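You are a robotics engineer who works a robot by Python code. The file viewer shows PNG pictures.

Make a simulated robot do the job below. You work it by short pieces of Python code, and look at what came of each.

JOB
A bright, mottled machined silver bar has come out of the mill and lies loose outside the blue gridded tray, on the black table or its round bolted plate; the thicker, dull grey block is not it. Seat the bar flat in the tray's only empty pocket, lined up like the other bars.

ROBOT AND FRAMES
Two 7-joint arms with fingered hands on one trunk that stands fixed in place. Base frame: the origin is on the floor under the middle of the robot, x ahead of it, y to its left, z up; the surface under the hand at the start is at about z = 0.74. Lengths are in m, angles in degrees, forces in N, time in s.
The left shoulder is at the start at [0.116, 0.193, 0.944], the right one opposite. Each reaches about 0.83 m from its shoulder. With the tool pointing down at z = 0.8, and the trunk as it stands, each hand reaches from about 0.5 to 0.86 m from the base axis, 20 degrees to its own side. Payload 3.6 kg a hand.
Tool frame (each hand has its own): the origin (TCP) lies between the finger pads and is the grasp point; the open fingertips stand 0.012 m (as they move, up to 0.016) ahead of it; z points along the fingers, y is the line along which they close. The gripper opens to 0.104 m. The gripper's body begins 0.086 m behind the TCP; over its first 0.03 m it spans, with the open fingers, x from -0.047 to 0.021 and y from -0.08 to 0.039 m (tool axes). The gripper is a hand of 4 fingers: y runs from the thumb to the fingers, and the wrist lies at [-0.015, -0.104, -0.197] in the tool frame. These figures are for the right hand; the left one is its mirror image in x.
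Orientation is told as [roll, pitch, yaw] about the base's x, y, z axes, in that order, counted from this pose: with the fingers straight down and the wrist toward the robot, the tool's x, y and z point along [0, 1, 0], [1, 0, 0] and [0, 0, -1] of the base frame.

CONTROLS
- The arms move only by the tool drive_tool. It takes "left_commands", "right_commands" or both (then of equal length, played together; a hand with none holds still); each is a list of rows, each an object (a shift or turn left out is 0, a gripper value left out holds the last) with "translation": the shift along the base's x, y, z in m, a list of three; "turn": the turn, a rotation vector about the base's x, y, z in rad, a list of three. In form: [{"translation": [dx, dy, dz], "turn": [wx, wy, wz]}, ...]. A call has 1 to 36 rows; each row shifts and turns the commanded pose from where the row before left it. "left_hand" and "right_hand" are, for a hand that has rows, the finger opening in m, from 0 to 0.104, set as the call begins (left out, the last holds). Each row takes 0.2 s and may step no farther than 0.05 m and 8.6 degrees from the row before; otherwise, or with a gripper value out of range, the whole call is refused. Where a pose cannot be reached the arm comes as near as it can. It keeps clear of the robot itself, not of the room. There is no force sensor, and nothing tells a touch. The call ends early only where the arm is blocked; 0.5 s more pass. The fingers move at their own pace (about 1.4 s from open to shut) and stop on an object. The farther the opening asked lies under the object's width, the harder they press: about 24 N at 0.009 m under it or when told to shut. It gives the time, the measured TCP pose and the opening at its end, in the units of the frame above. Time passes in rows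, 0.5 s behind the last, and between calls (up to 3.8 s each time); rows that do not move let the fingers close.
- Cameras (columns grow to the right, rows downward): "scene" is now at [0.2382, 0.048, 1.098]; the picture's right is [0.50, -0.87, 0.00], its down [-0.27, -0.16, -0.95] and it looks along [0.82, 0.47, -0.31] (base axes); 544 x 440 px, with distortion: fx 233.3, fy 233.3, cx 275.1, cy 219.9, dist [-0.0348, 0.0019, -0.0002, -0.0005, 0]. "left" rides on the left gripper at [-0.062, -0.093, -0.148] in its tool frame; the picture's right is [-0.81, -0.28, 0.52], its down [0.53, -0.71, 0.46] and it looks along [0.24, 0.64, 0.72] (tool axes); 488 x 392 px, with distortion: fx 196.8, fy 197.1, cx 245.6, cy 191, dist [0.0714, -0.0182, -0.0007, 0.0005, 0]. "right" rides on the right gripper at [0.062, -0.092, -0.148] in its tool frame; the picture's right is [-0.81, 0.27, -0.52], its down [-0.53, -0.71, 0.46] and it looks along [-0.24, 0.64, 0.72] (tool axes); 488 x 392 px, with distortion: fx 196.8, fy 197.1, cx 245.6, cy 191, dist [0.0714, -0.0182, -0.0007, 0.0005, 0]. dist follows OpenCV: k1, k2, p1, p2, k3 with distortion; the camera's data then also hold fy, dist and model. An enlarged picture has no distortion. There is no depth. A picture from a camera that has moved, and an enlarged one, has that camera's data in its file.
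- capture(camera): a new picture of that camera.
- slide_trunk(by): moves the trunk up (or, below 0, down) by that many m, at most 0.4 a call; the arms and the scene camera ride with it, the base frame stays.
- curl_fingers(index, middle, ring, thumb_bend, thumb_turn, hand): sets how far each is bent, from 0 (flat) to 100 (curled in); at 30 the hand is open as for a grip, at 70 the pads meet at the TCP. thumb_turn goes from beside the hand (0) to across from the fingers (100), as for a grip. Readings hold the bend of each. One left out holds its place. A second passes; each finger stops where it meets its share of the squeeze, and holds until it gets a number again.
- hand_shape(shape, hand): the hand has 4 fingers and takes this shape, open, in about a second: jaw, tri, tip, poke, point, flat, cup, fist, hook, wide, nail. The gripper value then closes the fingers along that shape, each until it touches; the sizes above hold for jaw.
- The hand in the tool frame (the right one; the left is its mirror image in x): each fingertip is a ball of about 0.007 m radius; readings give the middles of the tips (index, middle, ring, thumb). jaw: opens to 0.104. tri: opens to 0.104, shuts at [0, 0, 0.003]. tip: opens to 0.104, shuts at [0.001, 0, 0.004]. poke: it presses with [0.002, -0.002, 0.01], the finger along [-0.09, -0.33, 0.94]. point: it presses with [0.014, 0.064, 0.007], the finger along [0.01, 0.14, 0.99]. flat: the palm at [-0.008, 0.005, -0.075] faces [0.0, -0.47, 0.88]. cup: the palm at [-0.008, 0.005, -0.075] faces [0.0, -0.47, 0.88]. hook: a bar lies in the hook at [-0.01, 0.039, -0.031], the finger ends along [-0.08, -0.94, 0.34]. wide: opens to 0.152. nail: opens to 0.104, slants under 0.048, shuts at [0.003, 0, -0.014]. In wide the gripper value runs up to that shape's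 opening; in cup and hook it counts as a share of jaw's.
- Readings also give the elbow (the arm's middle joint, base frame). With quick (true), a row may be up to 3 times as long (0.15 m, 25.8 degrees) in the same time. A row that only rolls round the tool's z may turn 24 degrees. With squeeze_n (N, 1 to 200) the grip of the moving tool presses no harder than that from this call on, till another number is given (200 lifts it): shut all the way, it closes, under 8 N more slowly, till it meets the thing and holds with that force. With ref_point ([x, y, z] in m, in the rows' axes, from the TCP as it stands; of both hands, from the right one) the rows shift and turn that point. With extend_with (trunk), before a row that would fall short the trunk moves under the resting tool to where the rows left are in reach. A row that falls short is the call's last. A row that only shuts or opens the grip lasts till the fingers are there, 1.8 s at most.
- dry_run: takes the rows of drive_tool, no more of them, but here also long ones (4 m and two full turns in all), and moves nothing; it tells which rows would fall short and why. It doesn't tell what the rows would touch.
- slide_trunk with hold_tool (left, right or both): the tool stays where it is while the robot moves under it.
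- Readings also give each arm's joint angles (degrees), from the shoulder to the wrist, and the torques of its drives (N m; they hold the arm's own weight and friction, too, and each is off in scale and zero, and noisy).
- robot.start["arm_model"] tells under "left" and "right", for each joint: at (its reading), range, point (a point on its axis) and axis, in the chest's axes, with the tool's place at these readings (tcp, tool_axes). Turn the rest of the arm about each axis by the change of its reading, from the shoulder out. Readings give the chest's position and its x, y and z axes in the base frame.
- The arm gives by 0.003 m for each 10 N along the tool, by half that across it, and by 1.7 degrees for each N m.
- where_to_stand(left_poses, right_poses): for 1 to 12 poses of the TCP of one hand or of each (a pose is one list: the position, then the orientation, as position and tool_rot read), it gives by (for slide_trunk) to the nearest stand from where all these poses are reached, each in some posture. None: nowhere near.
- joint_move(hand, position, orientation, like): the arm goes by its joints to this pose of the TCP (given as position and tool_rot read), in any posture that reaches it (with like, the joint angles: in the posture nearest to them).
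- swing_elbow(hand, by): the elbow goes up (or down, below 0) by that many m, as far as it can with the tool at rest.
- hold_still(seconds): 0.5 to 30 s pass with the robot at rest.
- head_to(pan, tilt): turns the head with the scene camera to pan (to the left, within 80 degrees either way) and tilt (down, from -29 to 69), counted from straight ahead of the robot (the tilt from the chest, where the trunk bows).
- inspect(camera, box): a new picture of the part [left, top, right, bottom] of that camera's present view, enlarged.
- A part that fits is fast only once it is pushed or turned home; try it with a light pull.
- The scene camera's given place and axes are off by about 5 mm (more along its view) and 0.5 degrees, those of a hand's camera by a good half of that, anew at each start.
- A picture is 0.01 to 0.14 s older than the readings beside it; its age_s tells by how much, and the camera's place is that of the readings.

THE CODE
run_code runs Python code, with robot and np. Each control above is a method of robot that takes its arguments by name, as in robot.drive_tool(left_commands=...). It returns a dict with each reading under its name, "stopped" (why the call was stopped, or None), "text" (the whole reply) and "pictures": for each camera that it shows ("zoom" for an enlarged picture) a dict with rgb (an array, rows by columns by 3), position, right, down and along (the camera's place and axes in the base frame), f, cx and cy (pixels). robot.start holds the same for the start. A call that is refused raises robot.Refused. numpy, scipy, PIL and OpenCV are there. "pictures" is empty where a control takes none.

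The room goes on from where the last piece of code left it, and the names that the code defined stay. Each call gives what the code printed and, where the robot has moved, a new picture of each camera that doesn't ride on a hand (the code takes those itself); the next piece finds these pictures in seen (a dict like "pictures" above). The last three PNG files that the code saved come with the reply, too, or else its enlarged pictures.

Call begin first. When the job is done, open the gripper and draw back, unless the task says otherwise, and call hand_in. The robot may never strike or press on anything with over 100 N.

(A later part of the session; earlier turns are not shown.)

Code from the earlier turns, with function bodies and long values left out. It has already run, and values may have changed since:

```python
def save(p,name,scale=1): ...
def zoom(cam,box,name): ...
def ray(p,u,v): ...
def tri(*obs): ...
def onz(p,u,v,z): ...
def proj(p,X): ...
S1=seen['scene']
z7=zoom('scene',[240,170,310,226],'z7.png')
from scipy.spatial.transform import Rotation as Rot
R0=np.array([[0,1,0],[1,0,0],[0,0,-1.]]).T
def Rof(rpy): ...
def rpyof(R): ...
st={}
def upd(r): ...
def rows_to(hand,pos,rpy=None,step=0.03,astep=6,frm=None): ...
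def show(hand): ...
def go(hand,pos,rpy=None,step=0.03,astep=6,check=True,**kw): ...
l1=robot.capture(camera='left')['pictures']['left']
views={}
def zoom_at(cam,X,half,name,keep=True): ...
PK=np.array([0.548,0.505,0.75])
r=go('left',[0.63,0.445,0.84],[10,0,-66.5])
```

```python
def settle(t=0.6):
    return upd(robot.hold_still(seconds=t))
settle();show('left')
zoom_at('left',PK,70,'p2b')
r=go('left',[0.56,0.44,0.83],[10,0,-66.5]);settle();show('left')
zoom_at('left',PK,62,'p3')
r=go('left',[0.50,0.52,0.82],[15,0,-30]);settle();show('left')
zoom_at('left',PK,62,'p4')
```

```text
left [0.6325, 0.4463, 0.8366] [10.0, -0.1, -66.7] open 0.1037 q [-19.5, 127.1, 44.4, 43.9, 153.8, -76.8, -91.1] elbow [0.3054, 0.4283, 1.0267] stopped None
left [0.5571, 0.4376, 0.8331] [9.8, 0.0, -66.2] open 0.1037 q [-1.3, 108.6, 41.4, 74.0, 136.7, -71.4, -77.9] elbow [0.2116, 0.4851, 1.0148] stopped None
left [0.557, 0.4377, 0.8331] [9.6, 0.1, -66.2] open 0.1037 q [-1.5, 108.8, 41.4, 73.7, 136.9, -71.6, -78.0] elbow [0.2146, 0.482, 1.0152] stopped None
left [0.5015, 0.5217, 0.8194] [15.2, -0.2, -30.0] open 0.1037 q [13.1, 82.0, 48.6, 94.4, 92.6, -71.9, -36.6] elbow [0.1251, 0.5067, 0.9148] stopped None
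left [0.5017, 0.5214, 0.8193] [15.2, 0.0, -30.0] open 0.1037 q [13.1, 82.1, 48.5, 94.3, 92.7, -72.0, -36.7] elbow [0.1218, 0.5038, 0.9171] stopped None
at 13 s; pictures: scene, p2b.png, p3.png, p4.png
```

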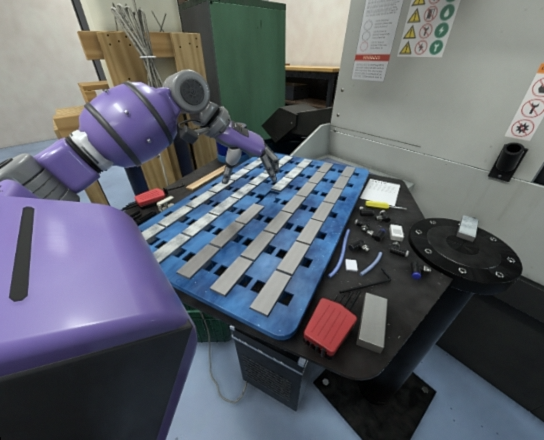

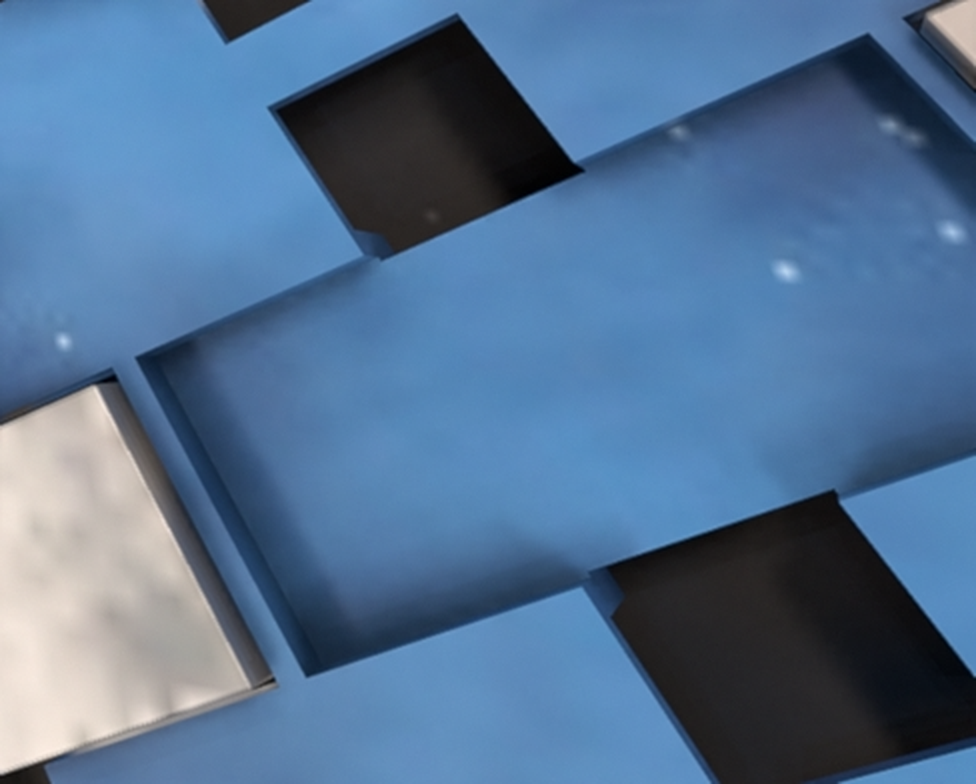

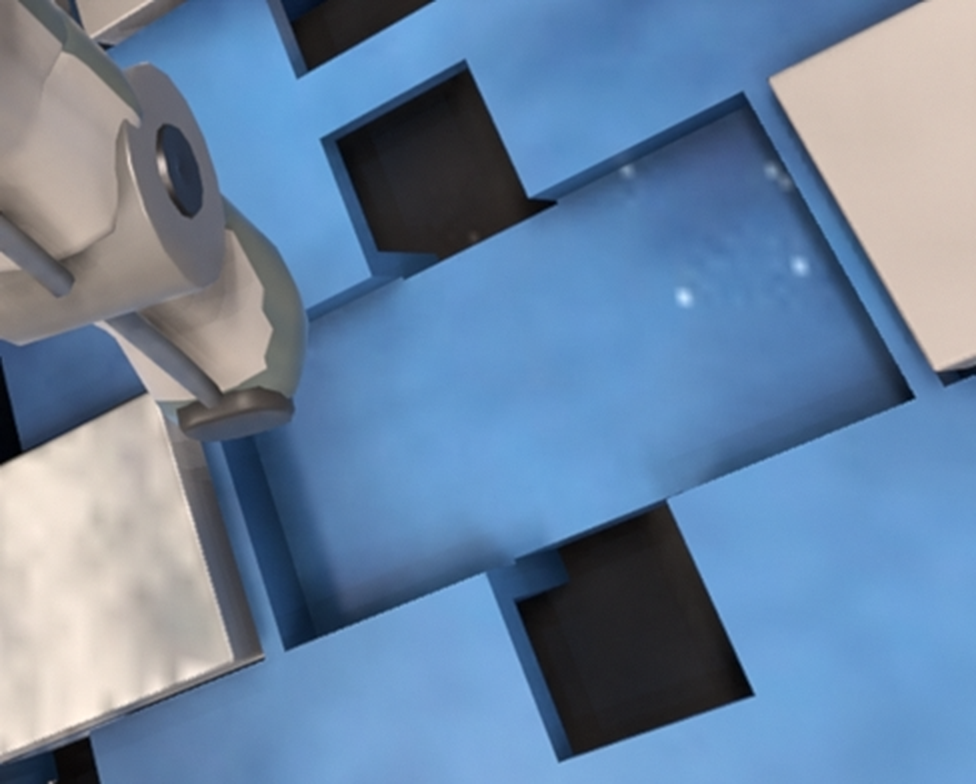

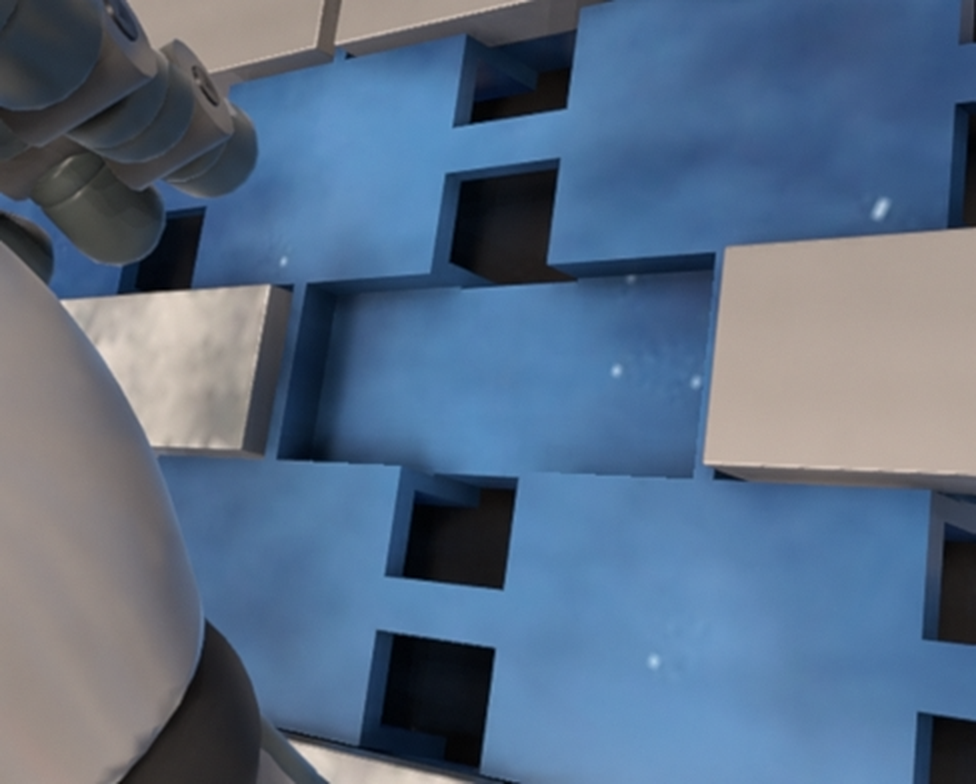

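```python
from scipy.optimize import least_squares
views['z7']=z7
obs={
'FR':{'p1':(274,407),'p2b':(135,357),'p4':(307,283)},
'FL':{'p1':(362,583),'p2b':(307,677),'p3':(285,651),'p4':(277,459)},
'NR':{'p1':(625,92),'p2b':(868,34),'p3':(744,92),'p4':(715,252)},
'NL':{'p1':(766,279),'p3':(915,398),'p4':(693,477)},
'RSF':{'p1':(333,218),'p2b':(268,107),'p3':(321,138),'p4':(445,173)},
'RSN':{'p1':(426,129),'p2b':(458,14),'p3':(466,60),'p4':(560,158)},
'LSF':{'p1':(553,602),'p3':(559,762),'p4':(385,575)},
'LSN':{'p1':(677,518),'p3':(755,695),'p4':(504,589)},
'LiF':{'p1':(487,491),'p2b':(584,586),'p3':(485,572),'p4':(401,466)},
'A':{'p1':(615,264),'p2b':(786,271),'p3':(684,297),'p4':(616,371)},
'B':{'p1':(694,216),'p2b':(951,231),'p3':(800,265),'p4':(696,382)},
'C':{'p1':(237,406),'p2b':(64,341),'p4':(284,261)},
'fbR':{'p1':(243,430),'p2b':(95,384),'p3':(152,394),'p4':(270,286)},
'fbL':{'p1':(325,597),'p2b':(248,691),'p3':(232,661),'p4':(243,449)},
'nbR':{'p1':(631,74),'p3':(769,79),'p4':(724,247)},
'nbL':{'p1':(765,249),'p3':(939,371),'p4':(704,463)},
}
def h(uv): return (uv[0]/2-0.25,uv[1]/2-0.25)
def corr(p,c):
    Rc=np.array([p['right'],p['down'],p['along']]).T
    q=dict(p);q['position']=np.array(p['position'])+Rc@c[:3]
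    Rn=Rc@Rot.from_rotvec(c[3:6]).as_matrix()
    q['right'],q['down'],q['along']=Rn.T
    return q
def bundle(obs,sig_pose=(0.0003,0.0008)):
    names=list(obs);vs=sorted({v for o in obs.values() for v in o})
    X0=np.array([tri(*[(views[v],*h(uv)) for v,uv in obs[n].items()])[0] for n in names])
    def f(x):
        c=x[:6];dv=x[6:6+6*len(vs)].reshape(-1,6);X=x[6+6*len(vs):].reshape(-1,3)
        cams={v:corr(views[v],c+dv[i]) for i,v in enumerate(vs)}
        res=[c[:3]/0.003,c[3:]/0.005,(dv[:,:3]/sig_pose[0]).ravel(),(dv[:,3:]/sig_pose[1]).ravel()]
        for i,n in enumerate(names):
            for v,uv in obs[n].items(): res.append((proj(cams[v],X[i])[0]-h(uv))/0.7)
        return np.concatenate(res)
    s=least_squares(f,np.concatenate([np.zeros(6+6*len(vs)),X0.ravel()]),x_scale=0.001)
    cov=np.linalg.inv(s.jac.T@s.jac);sd=np.sqrt(np.diag(cov))
    X=s.x[6+6*len(vs):].reshape(-1,3)
    print('cost',2*s.cost,len(s.fun)-len(s.x),'c',s.x[:6],'sd',sd[:6],'ptsd',sd[-3:])
    print(s.x[6:6+6*len(vs)].reshape(-1,6))
    return s.x[:6],dict(zip(names,X)),dict(zip(names,X0))
cL,PT,PT0=bundle(obs)
for n in PT: print(n,PT[n],PT0[n])
d=lambda a,b:np.linalg.norm(PT[a]-PT[b])
print('len',d('FR','NR'),d('FL','NL'),'wid',d('FR','FL'),d('NR','NL'),'slot',d('RSF','RSN'),d('LSF','LSN'),d('LSF','LiF'),'bars',d('fbR','fbL'),d('nbR','nbL'),d('fbR','nbR'))
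ctr=np.mean([PT[k] for k in('FR','FL','NR','NL')],0);ax=PT['FR']+PT['FL']-PT['NR']-PT['NL']
print(ctr,np.degrees(np.arctan2(ax[1],ax[0])))
```

```text
cost 32.40212486649324 66 c [-0.0014  0.0033  0.0003 -0.0009  0.0013  0.0017] sd [0.0012 0.001  0.0014 0.0034 0.0035 0.0038] ptsd [0.0008 0.0009 0.0014]
[[-0.      0.0002 -0.0003 -0.0005 -0.0001  0.0003]
 [ 0.0001 -0.0002 -0.0002  0.0002  0.0003 -0.0003]
 [-0.0002  0.0001  0.0005  0.0002 -0.0003 -0.0002]
 [ 0.     -0.     -0.      0.0001  0.0001  0.0001]]
FR [0.5844 0.5054 0.7663] [0.5822 0.5019 0.7676]
FL [0.5718 0.5348 0.7664] [0.5694 0.5312 0.7678]
NR [0.5078 0.4731 0.7659] [0.5057 0.4699 0.7675]
NL [0.4953 0.5025 0.7661] [0.492  0.499  0.7699]
RSF [0.5637 0.4776 0.7665] [0.5614 0.4744 0.768 ]
RSN [0.5418 0.4685 0.7663] [0.5396 0.4653 0.7678]
LSF [0.5376 0.5395 0.7664] [0.5335 0.5353 0.7702]
LSN [0.5156 0.5302 0.7664] [0.512  0.5262 0.7702]
LiF [0.5445 0.5235 0.7664] [0.5423 0.52   0.7678]
A [0.5206 0.4946 0.7582] [0.5185 0.4912 0.7598]
B [0.507  0.4908 0.7581] [0.505  0.4874 0.7597]
C [0.5926 0.5041 0.7666] [0.5904 0.5006 0.7679]
fbR [0.5883 0.5087 0.7707] [0.5858 0.5053 0.7721]
fbL [0.5772 0.5363 0.7697] [0.5748 0.5327 0.771 ]
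nbR [0.5032 0.4723 0.7709] [0.4997 0.4694 0.7749]
nbL [0.4913 0.4997 0.7714] [0.4881 0.4963 0.7751]
len 0.08317735720996873 0.08306468670758306 wid 0.03196159820297644 0.031928321906824424 slot 0.023765562687568735 0.023856583193521703 0.017458088951690594 bars 0.02980046424485218 0.029879335312040477 0.09252189945016977
[0.5398 0.504  0.7662] 22.892819028292845
at 13 s; pictures: none, as the robot has not moved
```

```python
cmd={'left':(np.array([0.5017,0.5214,0.8193]),[15.2,0,-30.0]),'right':(np.array([0.53,-0.22,1.02]),[0,0,15])}
def go(hand,pos,rpy=None,step=0.03,astep=6,check=True,quiet=False,**kw):
    if rpy is None: rpy=cmd[hand][1]
    rows=rows_to(hand,pos,rpy,step,astep,frm=cmd[hand])
    if check:
        t=robot.dry_run(**{hand+'_commands':rows[:36]})['text']
        if 'every row is in reach' not in t:
            print('NOT MOVED:',t);return None
    for i in range(0,len(rows),36):
        r=upd(robot.drive_tool(**{hand+'_commands':rows[i:i+36]},**kw))
        if r['stopped']: break
    if r['stopped']:
        print(r['text']);cmd[hand]=(np.array(st[hand+'_position']),st[hand+'_tool_rot'])
    else: cmd[hand]=(np.array(pos,float),list(rpy))
    if not quiet: show(hand)
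    return r
def grip(w,hand='left',n=1,**kw):
    r=upd(robot.drive_tool(**{hand+'_commands':[{'translation':[0,0,0]}]*n,hand+'_hand':w},**kw))
    print('open',st[hand+'_opening'],'bend',st[hand+'_bend'],'tips',st[hand+'_fingertips']);return r
go('left',[0.55,0.36,0.89],[30,0,-70])
upd(robot.hand_shape(shape='tip',hand='left'))
print(st['left_fingertips'],st['left_bend'])
for w in (0.06,0.045,0.038,0.03,0.02):
    grip(w)
grip(0.03)
l3=robot.capture(camera='left')['pictures']['left'];save(l3,'l3.png',2)
zoom_at('scene',np.array(st['left_position'])+[0,0.01,0.02],60,'h1')
```

```text
left [0.5512, 0.359, 0.8915] [30.0, 0.0, -70.1] open 0.1037 q [13.6, 98.2, 44.5, 104.2, 115.0, -60.1, -61.8] elbow [0.1659, 0.4975, 0.9897] stopped None
[[0.0005, 0.0581, 0.0017], [0.0088, -0.0029, -0.042], [0.0252, -0.0066, -0.052], [-0.0011, -0.0597, 0.0025]] [31.0, 90.0, 93.0, 30.0, 97.0]
open 0.0604 bend [47.0, 93.0, 95.0, 46.0, 100.0] tips [[0.0004, 0.0373, 0.0042], [0.0087, -0.0042, -0.0466], [0.0252, -0.0066, -0.055], [-0.0001, -0.0383, 0.0029]]
open 0.0445 bend [53.0, 93.0, 95.0, 53.0, 100.0] tips [[0.0005, 0.0288, 0.0041], [0.0087, -0.0042, -0.0466], [0.0244, -0.0072, -0.0554], [-0.0006, -0.03, 0.0031]]
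open 0.0381 bend [55.0, 93.0, 95.0, 56.0, 100.0] tips [[-0.0004, 0.0259, 0.004], [0.0087, -0.0042, -0.0466], [0.0249, -0.0069, -0.0549], [-0.0005, -0.0259, 0.0037]]
open 0.0301 bend [61.0, 94.0, 95.0, 59.0, 100.0] tips [[0.0007, 0.0185, 0.0031], [0.0088, -0.0038, -0.0489], [0.025, -0.0069, -0.0556], [0.0003, -0.0193, 0.0013]]
open 0.0189 bend [61.0, 93.0, 95.0, 63.0, 100.0] tips [[-0.0004, 0.0169, 0.0045], [0.009, -0.0041, -0.0469], [0.0245, -0.0072, -0.0549], [-0.0003, -0.0168, 0.0025]]
open 0.0277 bend [58.0, 93.0, 95.0, 59.0, 100.0] tips [[-0.0006, 0.0226, 0.0035], [0.009, -0.0041, -0.0469], [0.0245, -0.0072, -0.0549], [-0.0005, -0.023, 0.0033]]
at 22 s; pictures: scene, l3.png, h1.png
```

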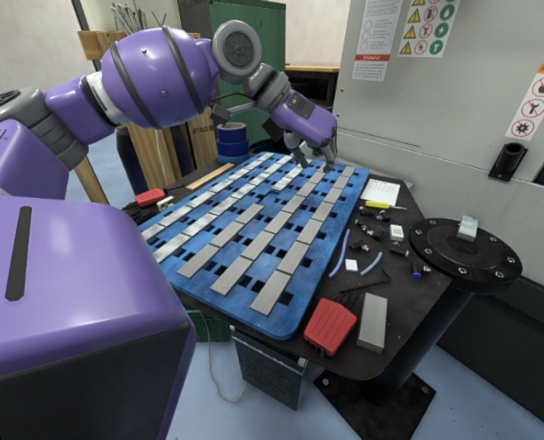

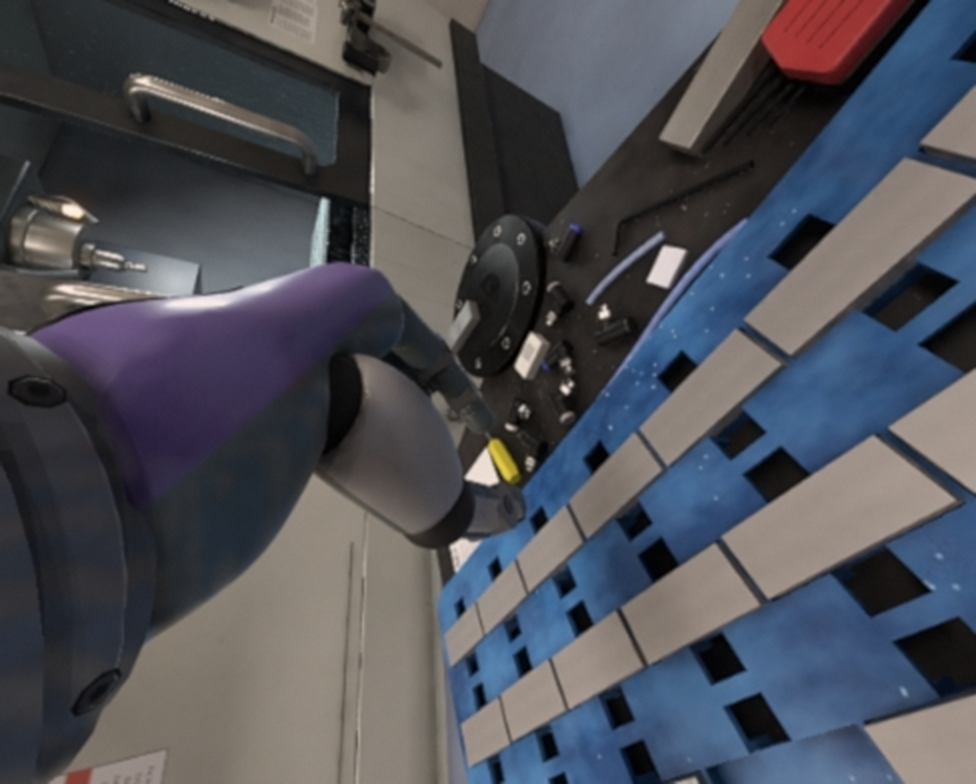

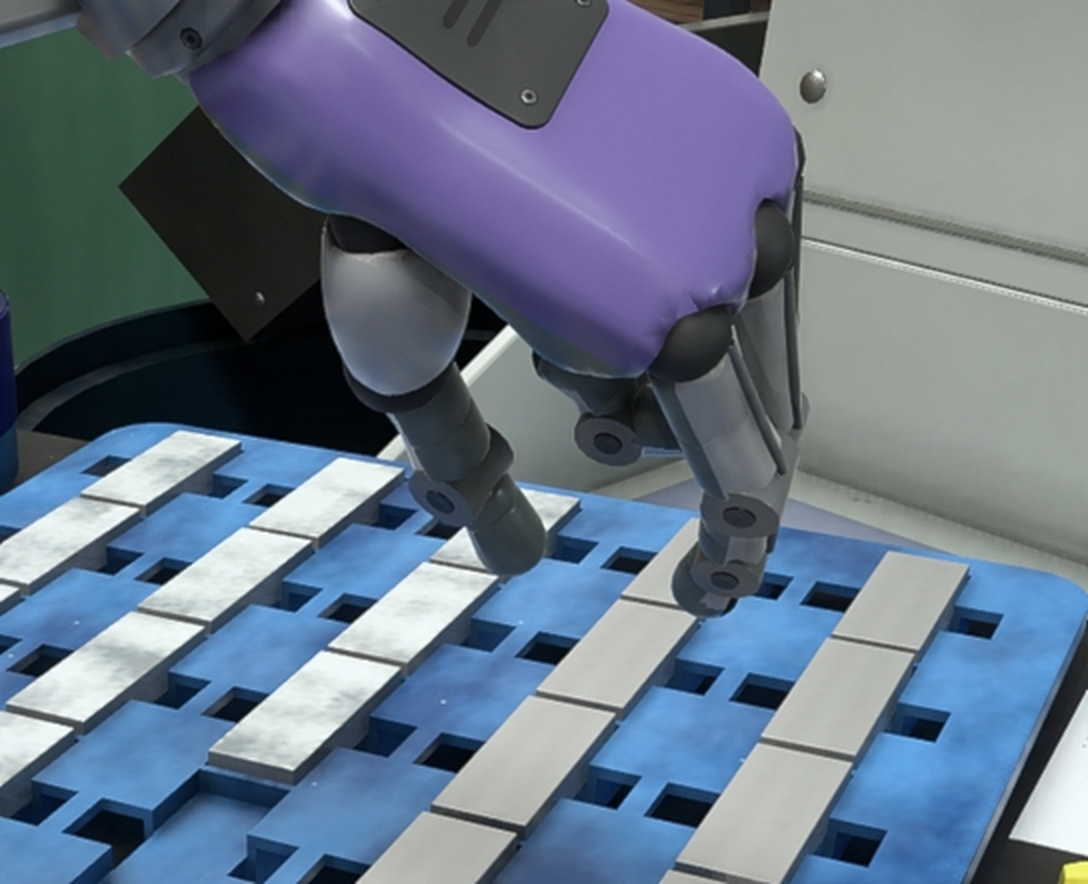

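```python
grip(0.07)
go('left',[0.64,0.24,0.90],[30,0,-79.5])
r=upd(robot.slide_trunk(by=-0.05,hold_tool='both'));print(r['text'])
```

```text
open 0.0727 bend [42.0, 93.0, 95.0, 42.0, 100.0] tips [[0.0001, 0.0421, 0.0036], [0.009, -0.0041, -0.0469], [0.0245, -0.0072, -0.0549], [0.0008, -0.0429, 0.0031]]
left [0.6389, 0.2423, 0.9022] [29.8, 0.0, -79.5] open 0.0728 q [-4.5, 124.7, 51.3, 90.7, 132.4, -47.1, -70.2] elbow [0.2701, 0.4355, 1.0679] stopped None
clock: 26.6
left_position: [0.6387, 0.2426, 0.9022]
left_tool_rot: [29.9, 0.0, -79.5]
left_opening: 0.0728
left_shape: tip
left_bend: [42.0, 93.0, 95.0, 42.0, 100.0]
left_fingertips: [[0.0001, 0.0421, 0.0036], [0.009, -0.0041, -0.0469], [0.0245, -0.0072, -0.0549], [0.0008, -0.0429, 0.0031]]
left_joint angles: [3.4, 124.8, 53.7, 89.4, 132.9, -53.9, -67.3]
left_joint torques: [11.5, 7.1, 7.89, -3.29, 0.26, 0.68, 0.13]
left_elbow: [0.2718, 0.4339, 1.0303]
right_position: [0.5287, -0.2217, 1.0213]
right_tool_rot: [-0.2, 0.1, 14.7]
right_opening: 0.1036
right_shape: jaw
right_bend: [30.0, 30.0, 30.0, 30.0, 97.0]
right_fingertips: [[0.0053, 0.0579, 0.0027], [-0.0113, 0.0582, 0.004], [-0.0284, 0.0594, 0.0001], [0.0005, -0.0591, 0.0023]]
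right_joint angles: [162.7, 51.3, -63.8, 94.8, -86.2, 105.1, -147.9]
right_joint torques: [7.62, -1.35, 2.48, -0.58, -0.25, -0.61, -0.1]
right_elbow: [0.3129, -0.4186, 1.0072]
trunk travel left (down, up): [-0.125, 0.411]
chest position: [0.116, 0.0004, 0.9047]
chest axes: [[0.7236, 0.0, -0.6902], [0.0, 1.0, 0.0], [0.6902, 0.0, 0.7236]]
head pan, tilt: [50.0, 35.1]
at 27 s; pictures: scene
```

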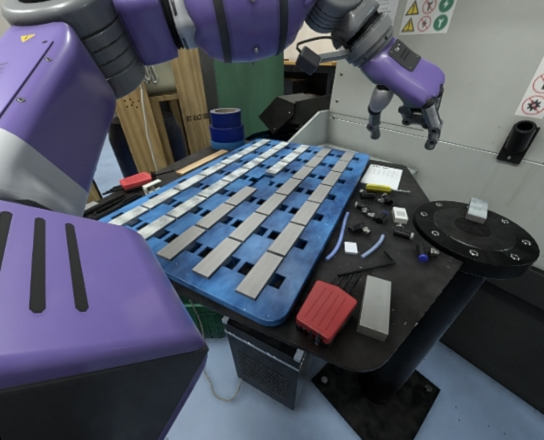

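```python
BAR=np.array([0.79,0.11,0.77])
cmd['left']=(np.array(st['left_position']),st['left_tool_rot'])
cmd['right']=(np.array(st['right_position']),st['right_tool_rot'])
zoom_at('left',BAR,41,'b1')
for roll in (20,25,30,35):
    print(roll,robot.where_to_stand(left_poses=[[0.795,0.107,0.765,roll,0,-79.5]])['text'],robot.dry_run(left_commands=rows_to('left',[0.795,0.107,0.765],[roll,0,-79.5]))['text'])
r=go('left',[0.72,0.13,0.87],[30,0,-79.5]);settle();show('left')
zoom_at('left',BAR,50,'b2')
```

```text
20 by: None left hand would fall short: row 7, 8, 9 (row 7: joint 2 at its end (1 is at the shoulder); short by 0.016 m and 1.0 degrees; another posture of the arm reaches the last pose; with extend_with the robot looks for a place from which the rows are in reach)
left fingertips at the last pose, as now bent (base frame): [[0.805, 0.065, 0.761], [0.788, 0.109, 0.812], [0.799, 0.114, 0.825], [0.789, 0.149, 0.761]]
25 by: -0.1 left hand would fall short: row 7, 8, 9 (row 7: joint 2 at its end (1 is at the shoulder); short by 0.004 m and 0.0 degrees; another posture of the arm reaches the last pose; with extend_with the robot looks for a place from which the rows are in reach)
left fingertips at the last pose, as now bent (base frame): [[0.805, 0.065, 0.761], [0.784, 0.108, 0.811], [0.794, 0.113, 0.825], [0.79, 0.149, 0.762]]
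30 by: -0.1 left hand would fall short: row 8, 9 (row 8: joint 2 at its end (1 is at the shoulder); short by 0.015 m and 0.0 degrees; another posture of the arm reaches the last pose; with extend_with the robot looks for a place from which the rows are in reach)
left fingertips at the last pose, as now bent (base frame): [[0.806, 0.065, 0.761], [0.78, 0.107, 0.809], [0.789, 0.112, 0.824], [0.79, 0.149, 0.762]]
35 by: -0.1 left hand would fall short: row 9 (row 9: joint 2 at its end (1 is at the shoulder); short by 0.028 m and 1.0 degrees; another posture of the arm reaches the last pose; with extend_with the robot looks for a place from which the rows are in reach)
left fingertips at the last pose, as now bent (base frame): [[0.806, 0.065, 0.761], [0.776, 0.107, 0.808], [0.784, 0.111, 0.824], [0.79, 0.149, 0.762]]
left [0.7223, 0.1288, 0.8704] [29.8, 0.0, -79.5] open 0.0728 q [-13.1, 144.8, 63.8, 73.9, 129.7, -47.7, -61.4] elbow [0.3653, 0.3514, 1.0278] stopped None
left [0.723, 0.1291, 0.8713] [29.9, 0.0, -79.5] open 0.0728 q [-13.0, 144.7, 63.8, 74.2, 129.6, -47.5, -61.3] elbow [0.3638, 0.3506, 1.0255] stopped None
at 29 s; pictures: scene, b1.png, b2.png
```

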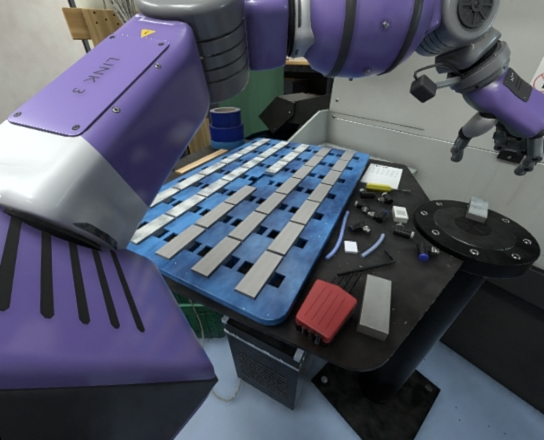

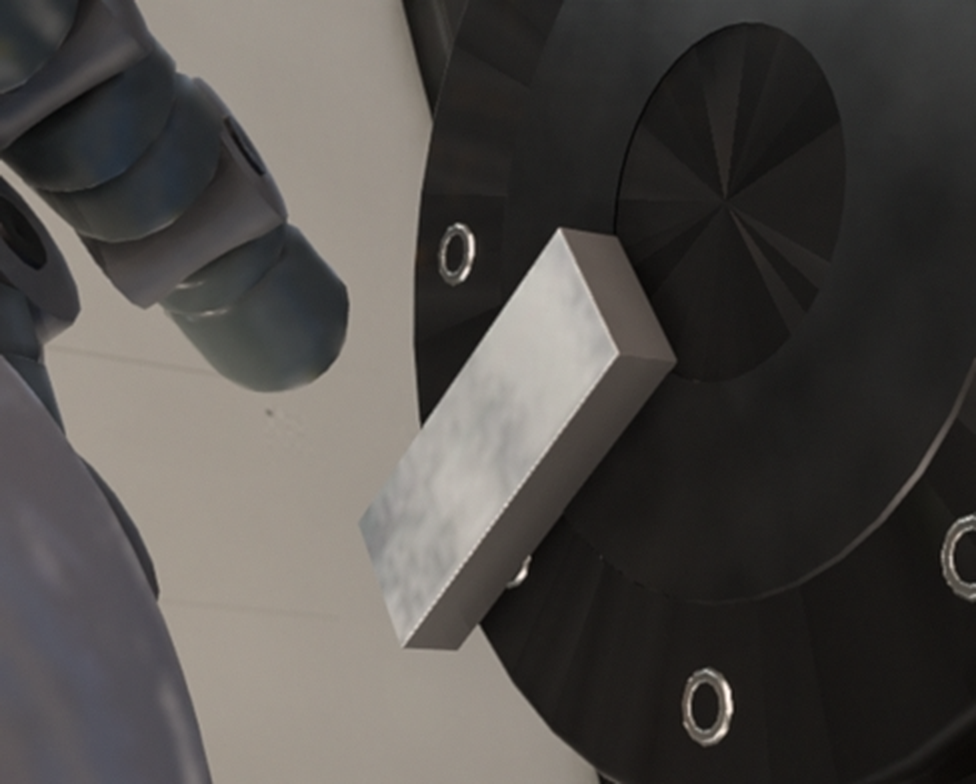

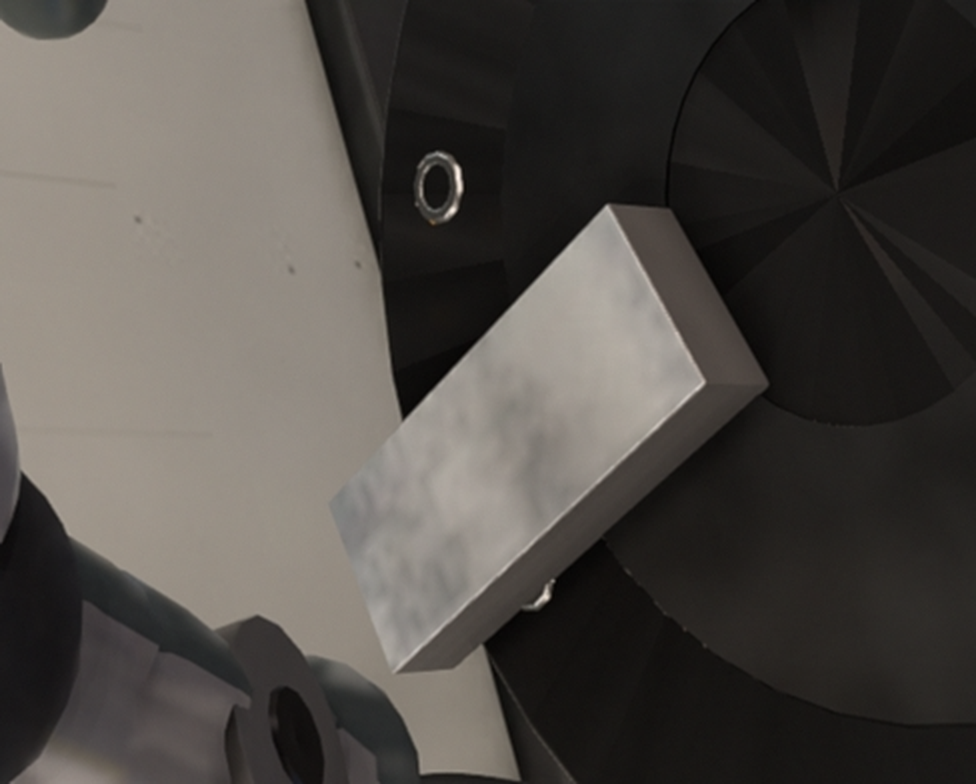

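```python
r=upd(robot.swing_elbow(hand='left',by=-0.06));show('left');print(st['chest position'])
cmd['left']=(np.array(st['left_position']),st['left_tool_rot'])
r=go('left',[0.76,0.11,0.83],[30,0,-60]);settle();show('left')
zoom_at('left',BAR,55,'b3')
```

```text
left [0.7228, 0.1295, 0.8723] [30.0, 0.0, -79.6] open 0.0728 q [-26.8, 141.9, 89.5, 74.2, 108.9, -59.2, -53.3] elbow [0.3815, 0.3644, 0.9723] stopped None
[0.1183, 0.0008, 0.8977]
NOT MOVED: left hand would fall short: row 4 (row 4: joint 2 at its end (1 is at the shoulder); short by 0.013 m and 4.0 degrees; another posture of the arm reaches the last pose; with extend_with the robot looks for a place from which the rows are in reach)
left fingertips at the last pose, as now bent (base frame): [[0.781, 0.074, 0.823], [0.743, 0.106, 0.872], [0.75, 0.113, 0.887], [0.738, 0.148, 0.824]]
left [0.7231, 0.1277, 0.8707] [30.0, 0.0, -79.6] open 0.0728 q [-26.8, 141.9, 89.4, 74.3, 108.8, -58.9, -53.2] elbow [0.3815, 0.3644, 0.9723] stopped None
at 30 s; pictures: scene, b3.png
```

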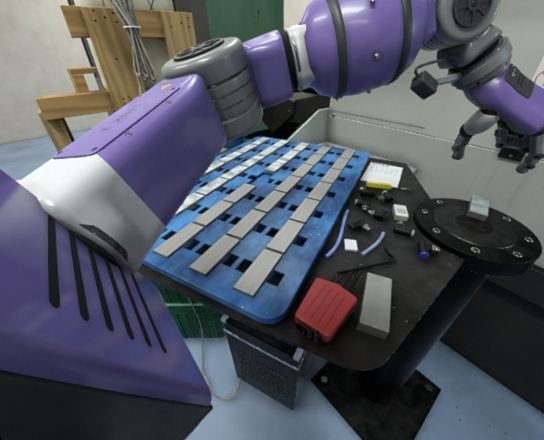

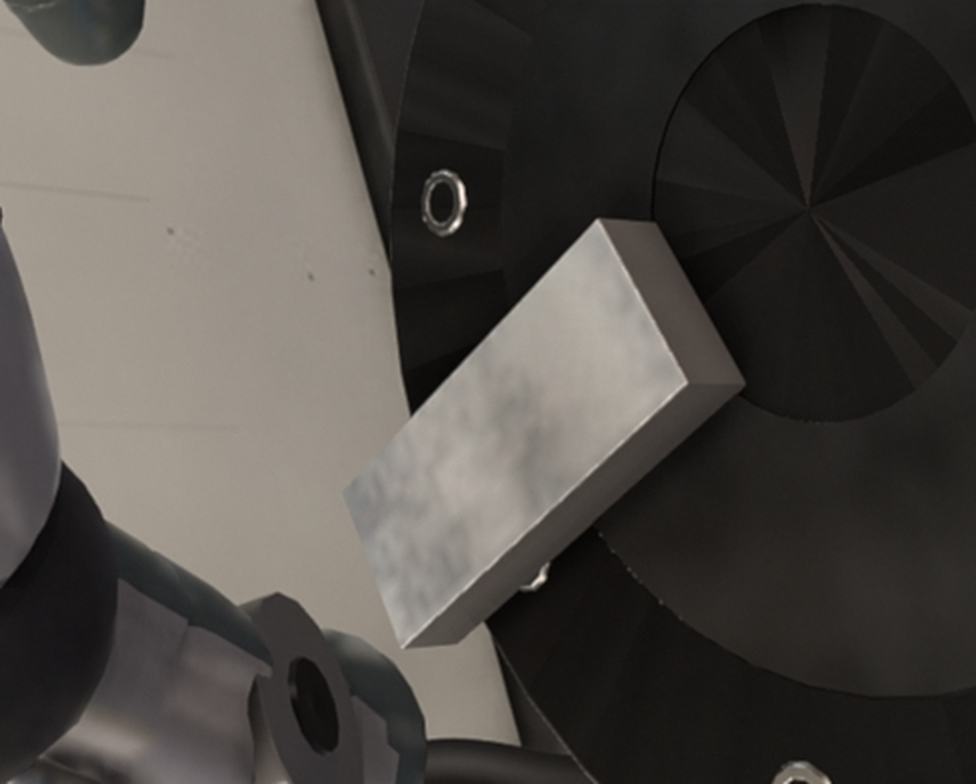

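```python
ob={'NR':{'b1':(561,228),'b2':(609,205),'b3':(598,219)},
'NL':{'b1':(619,354),'b2':(705,381),'b3':(687,382)},
'FL':{'b1':(404,647),'b2':(395,673),'b3':(402,648)},
'FR':{'b1':(359,524),'b2':(329,505),'b3':(342,493)},
'NLb':{'b1':(677,361),'b2':(769,383),'b3':(746,383)},
'NRb':{'b1':(616,236),'b2':(668,209),'b3':(654,222)},
'FLb':{'b1':(457,650),'b2':(452,668),'b3':(456,643)},
'ctr':{'b1':(726,199),'b2':(838,192),'b3':(810,208)}}
B={}
for n,o in ob.items():
    B[n],e=tri(*[(corr(views[v],cL),*h(uv)) for v,uv in o.items()]);print(n,B[n],e)
print(np.linalg.norm(B['NR']-B['FR']),np.linalg.norm(B['NL']-B['FL']),np.linalg.norm(B['NL']-B['NR']),np.linalg.norm(B['FL']-B['FR']))
ax=B['FR']+B['FL']-B['NR']-B['NL'];print(np.mean([B[k] for k in('FR','FL','NR','NL')],0),np.degrees(np.arctan2(ax[1],ax[0])))
AM=robot.start['arm_model']
def fk(q,hand='left',chest=None):
    m=AM[hand];cp,ca=(np.array(st['chest position']),np.array(st['chest axes']).T) if chest is None else chest
    R=np.eye(3);t=np.zeros(3);pts=[]
    for i in range(7):
        p=np.array(m['point'][i]);a=np.array(m['axis'][i]);a=a/np.linalg.norm(a)
        pts.append(R@p+t)
        Ri=Rot.from_rotvec(a*np.radians(q[i]-m['at'][i])).as_matrix()
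        t=t+R@(p-Ri@p);R=R@Ri
    return cp+ca@(R@np.array(m['tcp'])+t),ca@R@np.array(m['tool_axes']).T,np.array([cp+ca@p for p in pts])
p,R,pts=fk(st['left_joint angles']);print(p,rpyof(R),pts)
def ik(pos,rpy,q0,hand='left',chest=None,w=1e-4,margin=3):
    rg=np.array(AM[hand]['range'],float);Rt=Rof(rpy);q0=np.array(q0,float)
    def f(q):
        p,R,_=fk(q,hand,chest);return np.concatenate([(p-pos)*10,Rot.from_matrix(R@Rt.T).as_rotvec(),w*(q-q0)])
    s=least_squares(f,np.clip(q0,rg[:,0]+margin+.1,rg[:,1]-margin-.1),bounds=(rg[:,0]+margin,rg[:,1]-margin))
    return s.x,np.linalg.norm(s.fun[:3])/10,fk(s.x,hand,chest)[2]
for q0 in ([153,38,-90,74,109,-59,-53],[120,38,-60,74,109,-59,-53],[165,38,-120,74,109,-59,-53]):
  for pos,rpy in (([0.795,0.107,0.765],[30,0,-79.5]),([0.54,0.504,0.77],[30,0,-67])):
    q,e,pts=ik(np.array(pos),rpy,q0);print(q.round(0),round(e,4),pts[3],pts[5])
```

```text
NR [0.7595 0.0973 0.771 ] [0.0013, 0.001, 0.0004]
NL [0.7549 0.1257 0.7699] [0.0015, 0.001, 0.0005]
FL [0.8362 0.1406 0.7686] [0.0015, 0.001, 0.0005]
FR [0.8421 0.1115 0.7688] [0.0015, 0.001, 0.0006]
NLb [0.7542 0.1261 0.7584] [0.0015, 0.001, 0.0005]
NRb [0.7592 0.0973 0.7594] [0.0013, 0.0008, 0.0005]
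FLb [0.8362 0.1406 0.7567] [0.0015, 0.0009, 0.0006]
ctr [0.7308 0.1091 0.7598] [0.0012, 0.0008, 0.0004]
0.08386426190438728 0.08267988071394777 0.028848613680595513 0.029771881599416388
[0.7982 0.1188 0.7696] 10.08007762975206
[0.7221 0.1288 0.8717] [ 30.087   -0.1645 -79.5421] [[0.133  0.1254 0.8838]
 [0.133  0.1934 0.8838]
 [0.2026 0.2511 0.908 ]
 [0.3819 0.363  0.9702]
 [0.4687 0.3321 0.9995]
 [0.6185 0.2164 1.0496]
 [0.6463 0.1878 1.0117]]
[140.  26. -90.  54. 109. -52. -67.] 0.0 [0.425  0.3027 0.915 ] [0.6918 0.194  0.9434]
[151.  93. -94.  87. 118. -67. -86.] 0.0 [0.1444 0.5066 0.8853] [0.4204 0.5666 0.9484]
[132.  24. -71.  54.  93. -60. -65.] 0.0 [0.4285 0.2975 0.8822] [0.6918 0.194  0.9434]
[119.  94. -65.  87. 121. -65. -87.] 0.0 [0.1425 0.5064 0.8942] [0.4204 0.5666 0.9484]
[ 146.   25. -104.   54.  122.  -47.  -70.] 0.0 [0.4226 0.3002 0.9379] [0.6918 0.194  0.9434]
[ 167.   93. -109.   87.  117.  -68.  -86.] 0.0 [0.1455 0.5065 0.8807] [0.4204 0.5666 0.9484]
at 30 s; pictures: none, as the robot has not moved
```

```python
for roll in (10,15,20,25):
    q,e,pts=ik(np.array([0.798,0.119,0.766]),[roll,0,-80],[140,26,-90,54,109,-52,-67]);print(roll,q.round(0),round(e,4),pts[3])
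    q,e,pts=ik(np.array([0.798,0.119,0.81]),[roll,0,-80],[140,26,-90,54,109,-52,-67]);print(roll,q.round(0),round(e,4),pts[3])
go('left',[0.66,0.25,0.92],[25,0,-75])
go('left',[0.53,0.46,0.92],[25,0,-67]);settle();show('left')
q=np.array(st['left_joint angles'])
for q1 in (120,140,160):
    q0=q.copy();q0[0]=q1;q0[1]=180-q[1];q0[2]=q[2]-(q1-q[0])
    qq,e,pts=ik(np.array([0.53,0.46,0.92]),[25,0,-67],q0);print(qq.round(0),e,pts[3])
```

```text
10 [140.   7. -84.  11. 118. -74. -81.] 0.0051 [0.4438 0.2053 0.9219]
10 [144.   7. -79.  11. 113. -76. -79.] 0.0063 [0.4404 0.2054 0.9435]
15 [140.   7. -83.  11. 117. -73. -83.] 0.0023 [0.4438 0.2044 0.9221]
15 [144.   7. -82.  11. 115. -75. -81.] 0.0034 [0.4403 0.2043 0.9438]
20 [140.  13. -85.  24. 116. -69. -80.] 0.0 [0.4414 0.2366 0.9187]
20 [144.   7. -83.  11. 116. -75. -84.] 0.0006 [0.4403 0.2039 0.944 ]
25 [140.  21. -87.  41. 114. -60. -74.] 0.0 [0.4326 0.2795 0.9152]
25 [144.  19. -86.  36. 115. -65. -74.] 0.0 [0.4331 0.2657 0.9377]
left [0.6584, 0.2498, 0.9163] [25.1, -0.1, -74.8] open 0.0728 q [-23.9, 126.1, 94.7, 78.9, 112.2, -73.0, -54.7] elbow [0.3207, 0.4306, 0.974] stopped None
left [0.5268, 0.4586, 0.9151] [25.2, 0.0, -67.1] open 0.0728 q [-14.0, 97.4, 93.4, 82.6, 114.6, -88.7, -67.7] elbow [0.1903, 0.4998, 0.9326] stopped None
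left [0.5272, 0.4583, 0.915] [25.2, 0.1, -67.1] open 0.0728 q [-14.1, 97.5, 93.4, 82.6, 114.5, -88.8, -67.6] elbow [0.1903, 0.4998, 0.9326] stopped None
[129.  78. -40.  81. 106. -97. -65.] 7.028285446266473e-07 [0.216  0.4939 0.908 ]
[144.  80. -59.  81. 110. -93. -66.] 2.706420332935567e-07 [0.2039 0.4961 0.9213]
[161.  81. -80.  81. 113. -90. -67.] 1.0576050586687689e-07 [0.195  0.4969 0.9324]
at 35 s; pictures: scene
```

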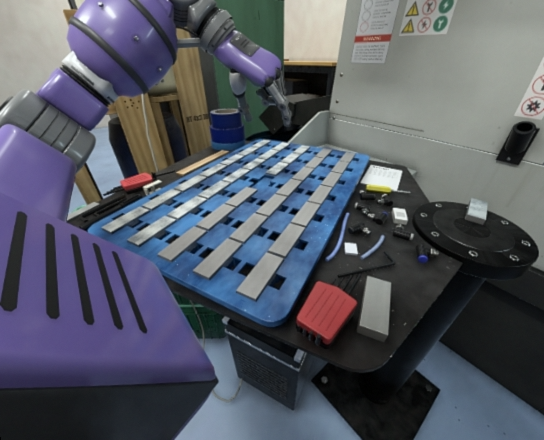

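```python
try:
    r=upd(robot.joint_move(hand='left',position=[0.53,0.46,0.92],orientation=[25,0,-67],like=[144,80,-59,81,110,-93,-66]))
    print(r['text'])
    settle();show('left')
    cmd['left']=(np.array([0.53,0.46,0.92]),[25,0,-67])
except robot.Refused as e: print('refused',e)
```

```text
clock: 40.4
left_position: [0.5295, 0.4594, 0.9177]
left_tool_rot: [24.8, 0.0, -66.8]
left_opening: 0.0728
left_shape: tip
left_bend: [42.0, 93.0, 95.0, 42.0, 100.0]
left_fingertips: [[0.0001, 0.0421, 0.0036], [0.009, -0.0041, -0.0469], [0.0245, -0.0072, -0.0549], [0.0008, -0.0429, 0.0031]]
left_joint angles: [-46.2, 100.9, 132.7, 81.0, 107.6, -95.4, -65.3]
left_joint torques: [8.53, 0.85, 7.14, 0.48, 0.27, 0.74, 0.17]
left_elbow: [0.2135, 0.4966, 0.9134]
right_position: [0.5271, -0.2209, 1.0183]
right_tool_rot: [-0.2, 0.2, 14.7]
right_opening: 0.1036
right_shape: jaw
right_bend: [30.0, 30.0, 30.0, 30.0, 97.0]
right_fingertips: [[0.0053, 0.0579, 0.0027], [-0.0113, 0.0582, 0.004], [-0.0284, 0.0594, 0.0001], [0.0005, -0.0591, 0.0023]]
right_joint angles: [162.2, 51.6, -64.0, 95.2, -86.2, 104.8, -147.8]
right_joint torques: [8.65, -2.44, 3.16, -0.87, -0.2, -0.64, -0.15]
right_elbow: [0.3136, -0.4204, 1.0058]
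trunk travel left (down, up): [-0.129, 0.407]
chest position: [0.1156, -0.0003, 0.9061]
chest axes: [[0.725, 0.0, -0.6887], [0.0, 1.0, 0.0], [0.6887, 0.0, 0.725]]
head pan, tilt: [50.0, 35.1]
left [0.5301, 0.4598, 0.9202] [24.9, -0.1, -66.7] open 0.0728 q [-46.1, 101.0, 132.8, 81.0, 107.5, -95.4, -65.2] elbow [0.2116, 0.4923, 0.912] stopped None
at 41 s; pictures: scene
```

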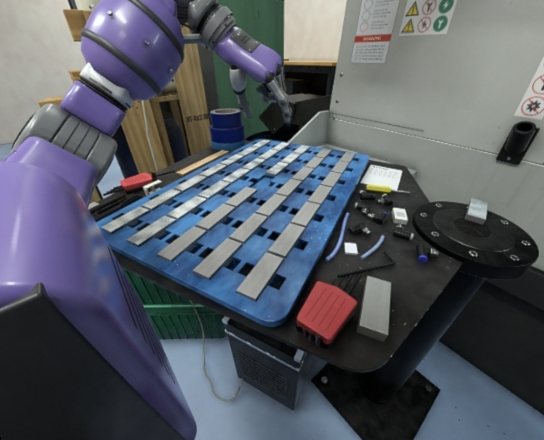

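```python
P0=[0.53,0.50,0.90];O0=[25,0,-67]
for q1 in (-10,20,50,80,110,140,160):
    q0=np.array([q1,90,80-q1,81,115,-85,-70])
    qq,e,pts=ik(np.array(P0),O0,q0);print(qq.round(0),e,pts[3])
go('left',P0,O0)
qq,e,pts=ik(np.array(P0),O0,[50,90,30,81,115,-85,-70])
try:
    r=upd(robot.joint_move(hand='left',position=P0,orientation=O0,like=qq.tolist()));show('left')
except robot.Refused as e: print('refused',e)
```

```text
[-12.  98.  88.  74. 116. -90. -76.] 5.584097630824607e-07 [0.1897 0.4974 0.9326]
[ 14.  99.  57.  74. 121. -86. -78.] 8.066599632472763e-07 [0.1803 0.4966 0.9484]
[ 33. 103.  31.  74. 128. -82. -82.] 1.8897647469239375e-06 [0.1701 0.4932 0.9709]
[ 112.   72.  -16.   74.   96. -105.  -72.] 3.5171204489867657e-06 [0.236  0.4871 0.8817]
[121.  78. -33.  74. 103. -99. -73.] 1.637983959153136e-06 [0.2161 0.4936 0.8994]
[142.  81. -61.  74. 110. -94. -75.] 7.33659978035131e-07 [0.2001 0.4968 0.9179]
[159.  82. -81.  74. 114. -91. -76.] 5.702310442881912e-07 [0.1928 0.4974 0.9279]
left [0.528, 0.4998, 0.8989] [24.8, -0.1, -66.8] open 0.0728 q [-47.8, 99.1, 130.4, 74.4, 108.6, -94.4, -74.1] elbow [0.1998, 0.498, 0.9119] stopped None
left [0.5297, 0.5006, 0.8995] [25.1, 0.1, -67.0] open 0.0728 q [33.6, 102.7, 30.0, 74.1, 128.3, -81.0, -81.7] elbow [0.1695, 0.497, 0.9726] stopped None
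at 45 s; pictures: scene
```

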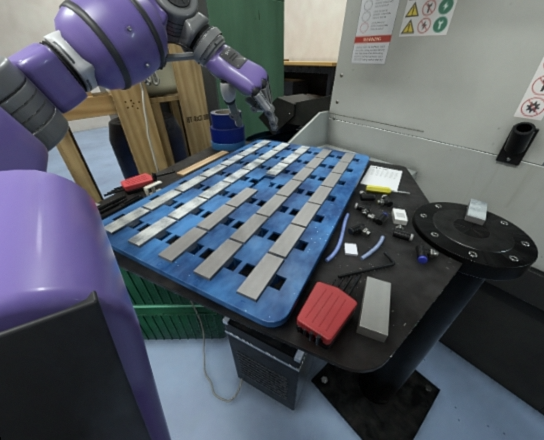

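```python
P0=[0.50,0.52,0.91];O0=[25,0,-67]
for q1 in (50,85,120,145):
    q0=np.array([q1,90,80-q1,81,115,-85,-70])
    qq,e,pts=ik(np.array(P0),O0,q0);print('plan',qq.round(0),e,pts[3])
    try:
        r=upd(robot.joint_move(hand='left',position=P0,orientation=O0,like=qq.tolist()));show('left')
        if r['stopped']: break
    except robot.Refused as e: print('refused',e);break
cmd['left']=(np.array(P0),O0)
```

```text
plan [ 41.  99.  29.  73. 124. -88. -82.] 1.4814987895090078e-06 [0.157  0.4983 0.9576]
left [0.4992, 0.5195, 0.91] [25.1, 0.0, -67.0] open 0.0728 q [40.8, 98.5, 30.7, 73.2, 123.3, -88.7, -81.2] elbow [0.158, 0.5028, 0.9528] stopped None
plan [ 111.   77.  -15.   73.   99. -107.  -74.] 3.678083780785681e-06 [0.212  0.4949 0.8916]
left [0.5025, 0.5195, 0.9068] [24.7, 0.2, -67.1] open 0.0728 q [-53.0, 100.4, 147.6, 71.5, 103.7, -105.3, -74.3] elbow [0.2106, 0.498, 0.8943] stopped None
plan [ 131.   81.  -38.   72.  106. -104.  -75.] 1.6679111741638187e-06 [0.203  0.4987 0.8982]
left [0.5003, 0.5187, 0.9094] [24.9, -0.3, -67.1] open 0.0728 q [-54.3, 99.6, 147.0, 71.8, 105.1, -103.8, -74.8] elbow [0.2036, 0.4987, 0.8983] stopped None
plan [150.  83. -63.  72. 111. -99. -76.] 9.381185796049821e-07 [0.1886 0.4991 0.9131]
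left [0.5, 0.519, 0.9098] [24.8, 0.0, -67.0] open 0.0728 q [-35.2, 97.1, 123.0, 71.8, 109.6, -100.4, -75.7] elbow [0.1929, 0.5008, 0.909] stopped None
at 61 s; pictures: scene
```

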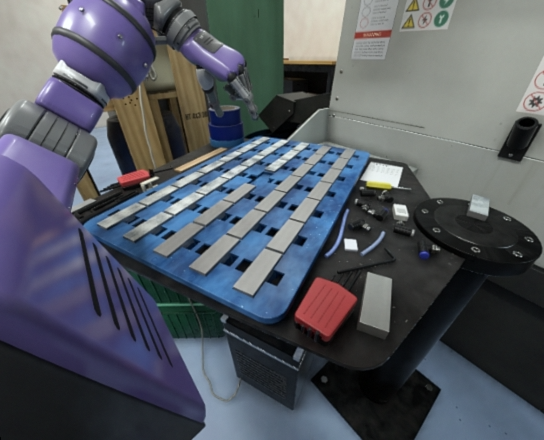

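```python
P0=[0.50,0.52,0.91];O0=[25,0,-67]
r=upd(robot.joint_move(hand='left',position=P0,orientation=O0,like=[41,99,29,73,124,-88,-82]));show('left')
r=upd(robot.slide_trunk(by=0.18));show('left');show('right');print(st['chest position'],st['trunk travel left (down, up)'])
```

```text
left [0.5008, 0.5192, 0.9093] [25.1, 0.0, -67.2] open 0.0728 q [40.1, 99.6, 33.0, 71.9, 123.9, -90.2, -81.2] elbow [0.1623, 0.4998, 0.9502] stopped None
left [0.5017, 0.5201, 1.0899] [25.0, 0.1, -67.3] open 0.0728 q [13.4, 107.8, 37.3, 62.9, 132.9, -83.5, -87.8] elbow [0.1478, 0.4822, 1.1678] stopped None
right [0.5282, -0.2201, 1.2005] [0.0, 0.1, 14.7] open 0.1036 q [144.8, 44.1, -54.0, 85.8, -96.4, 108.4, -153.9] elbow [0.3072, -0.3949, 1.1715] stopped None
[0.0688, -0.0008, 1.0823] [-0.301, 0.236]
at 66 s; pictures: scene
```

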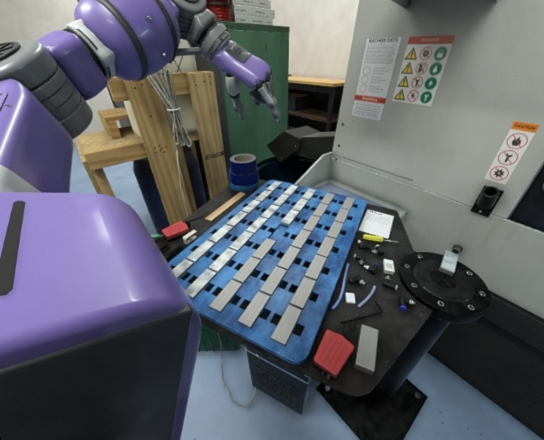

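```python
cmd['left']=(np.array(st['left_position']),st['left_tool_rot'])
cmd['right']=(np.array(st['right_position']),st['right_tool_rot'])
go('left',[0.47,0.48,0.91],[25,0,-67])
r=upd(robot.swing_elbow(hand='left',by=-0.07));show('left')
```

```text
left [0.47, 0.4804, 0.9119] [25.2, 0.2, -66.7] open 0.0728 q [17.0, 76.3, 35.8, 94.3, 105.6, -74.8, -78.2] elbow [0.0916, 0.502, 1.015] stopped None
left [0.4701, 0.4806, 0.9117] [25.2, 0.0, -66.6] open 0.0728 q [42.8, 61.6, 29.0, 94.1, 89.6, -93.2, -75.8] elbow [0.1344, 0.4756, 0.9419] stopped None
at 69 s; pictures: scene
```

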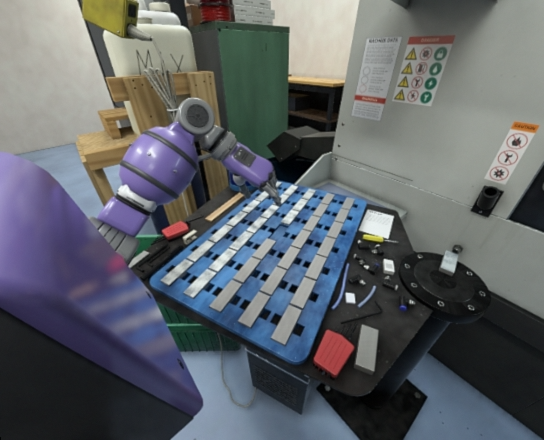

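```python
cmd['left']=(np.array(st['left_position']),st['left_tool_rot'])
go('left',[0.58,0.34,0.92],[27,0,-75])
go('left',[0.67,0.20,0.92],[28,0,-80])
```

```text
left [0.5783, 0.3393, 0.9187] [26.9, 0.2, -75.1] open 0.0728 q [75.3, 52.5, -8.6, 93.8, 81.6, -87.3, -67.1] elbow [0.2359, 0.4396, 0.9427] stopped None
left [0.6701, 0.1994, 0.9184] [27.8, 0.1, -80.1] open 0.0728 q [92.7, 32.0, -25.2, 79.9, 68.7, -84.1, -65.5] elbow [0.3313, 0.3477, 0.9529] stopped None
at 73 s; pictures: scene
```

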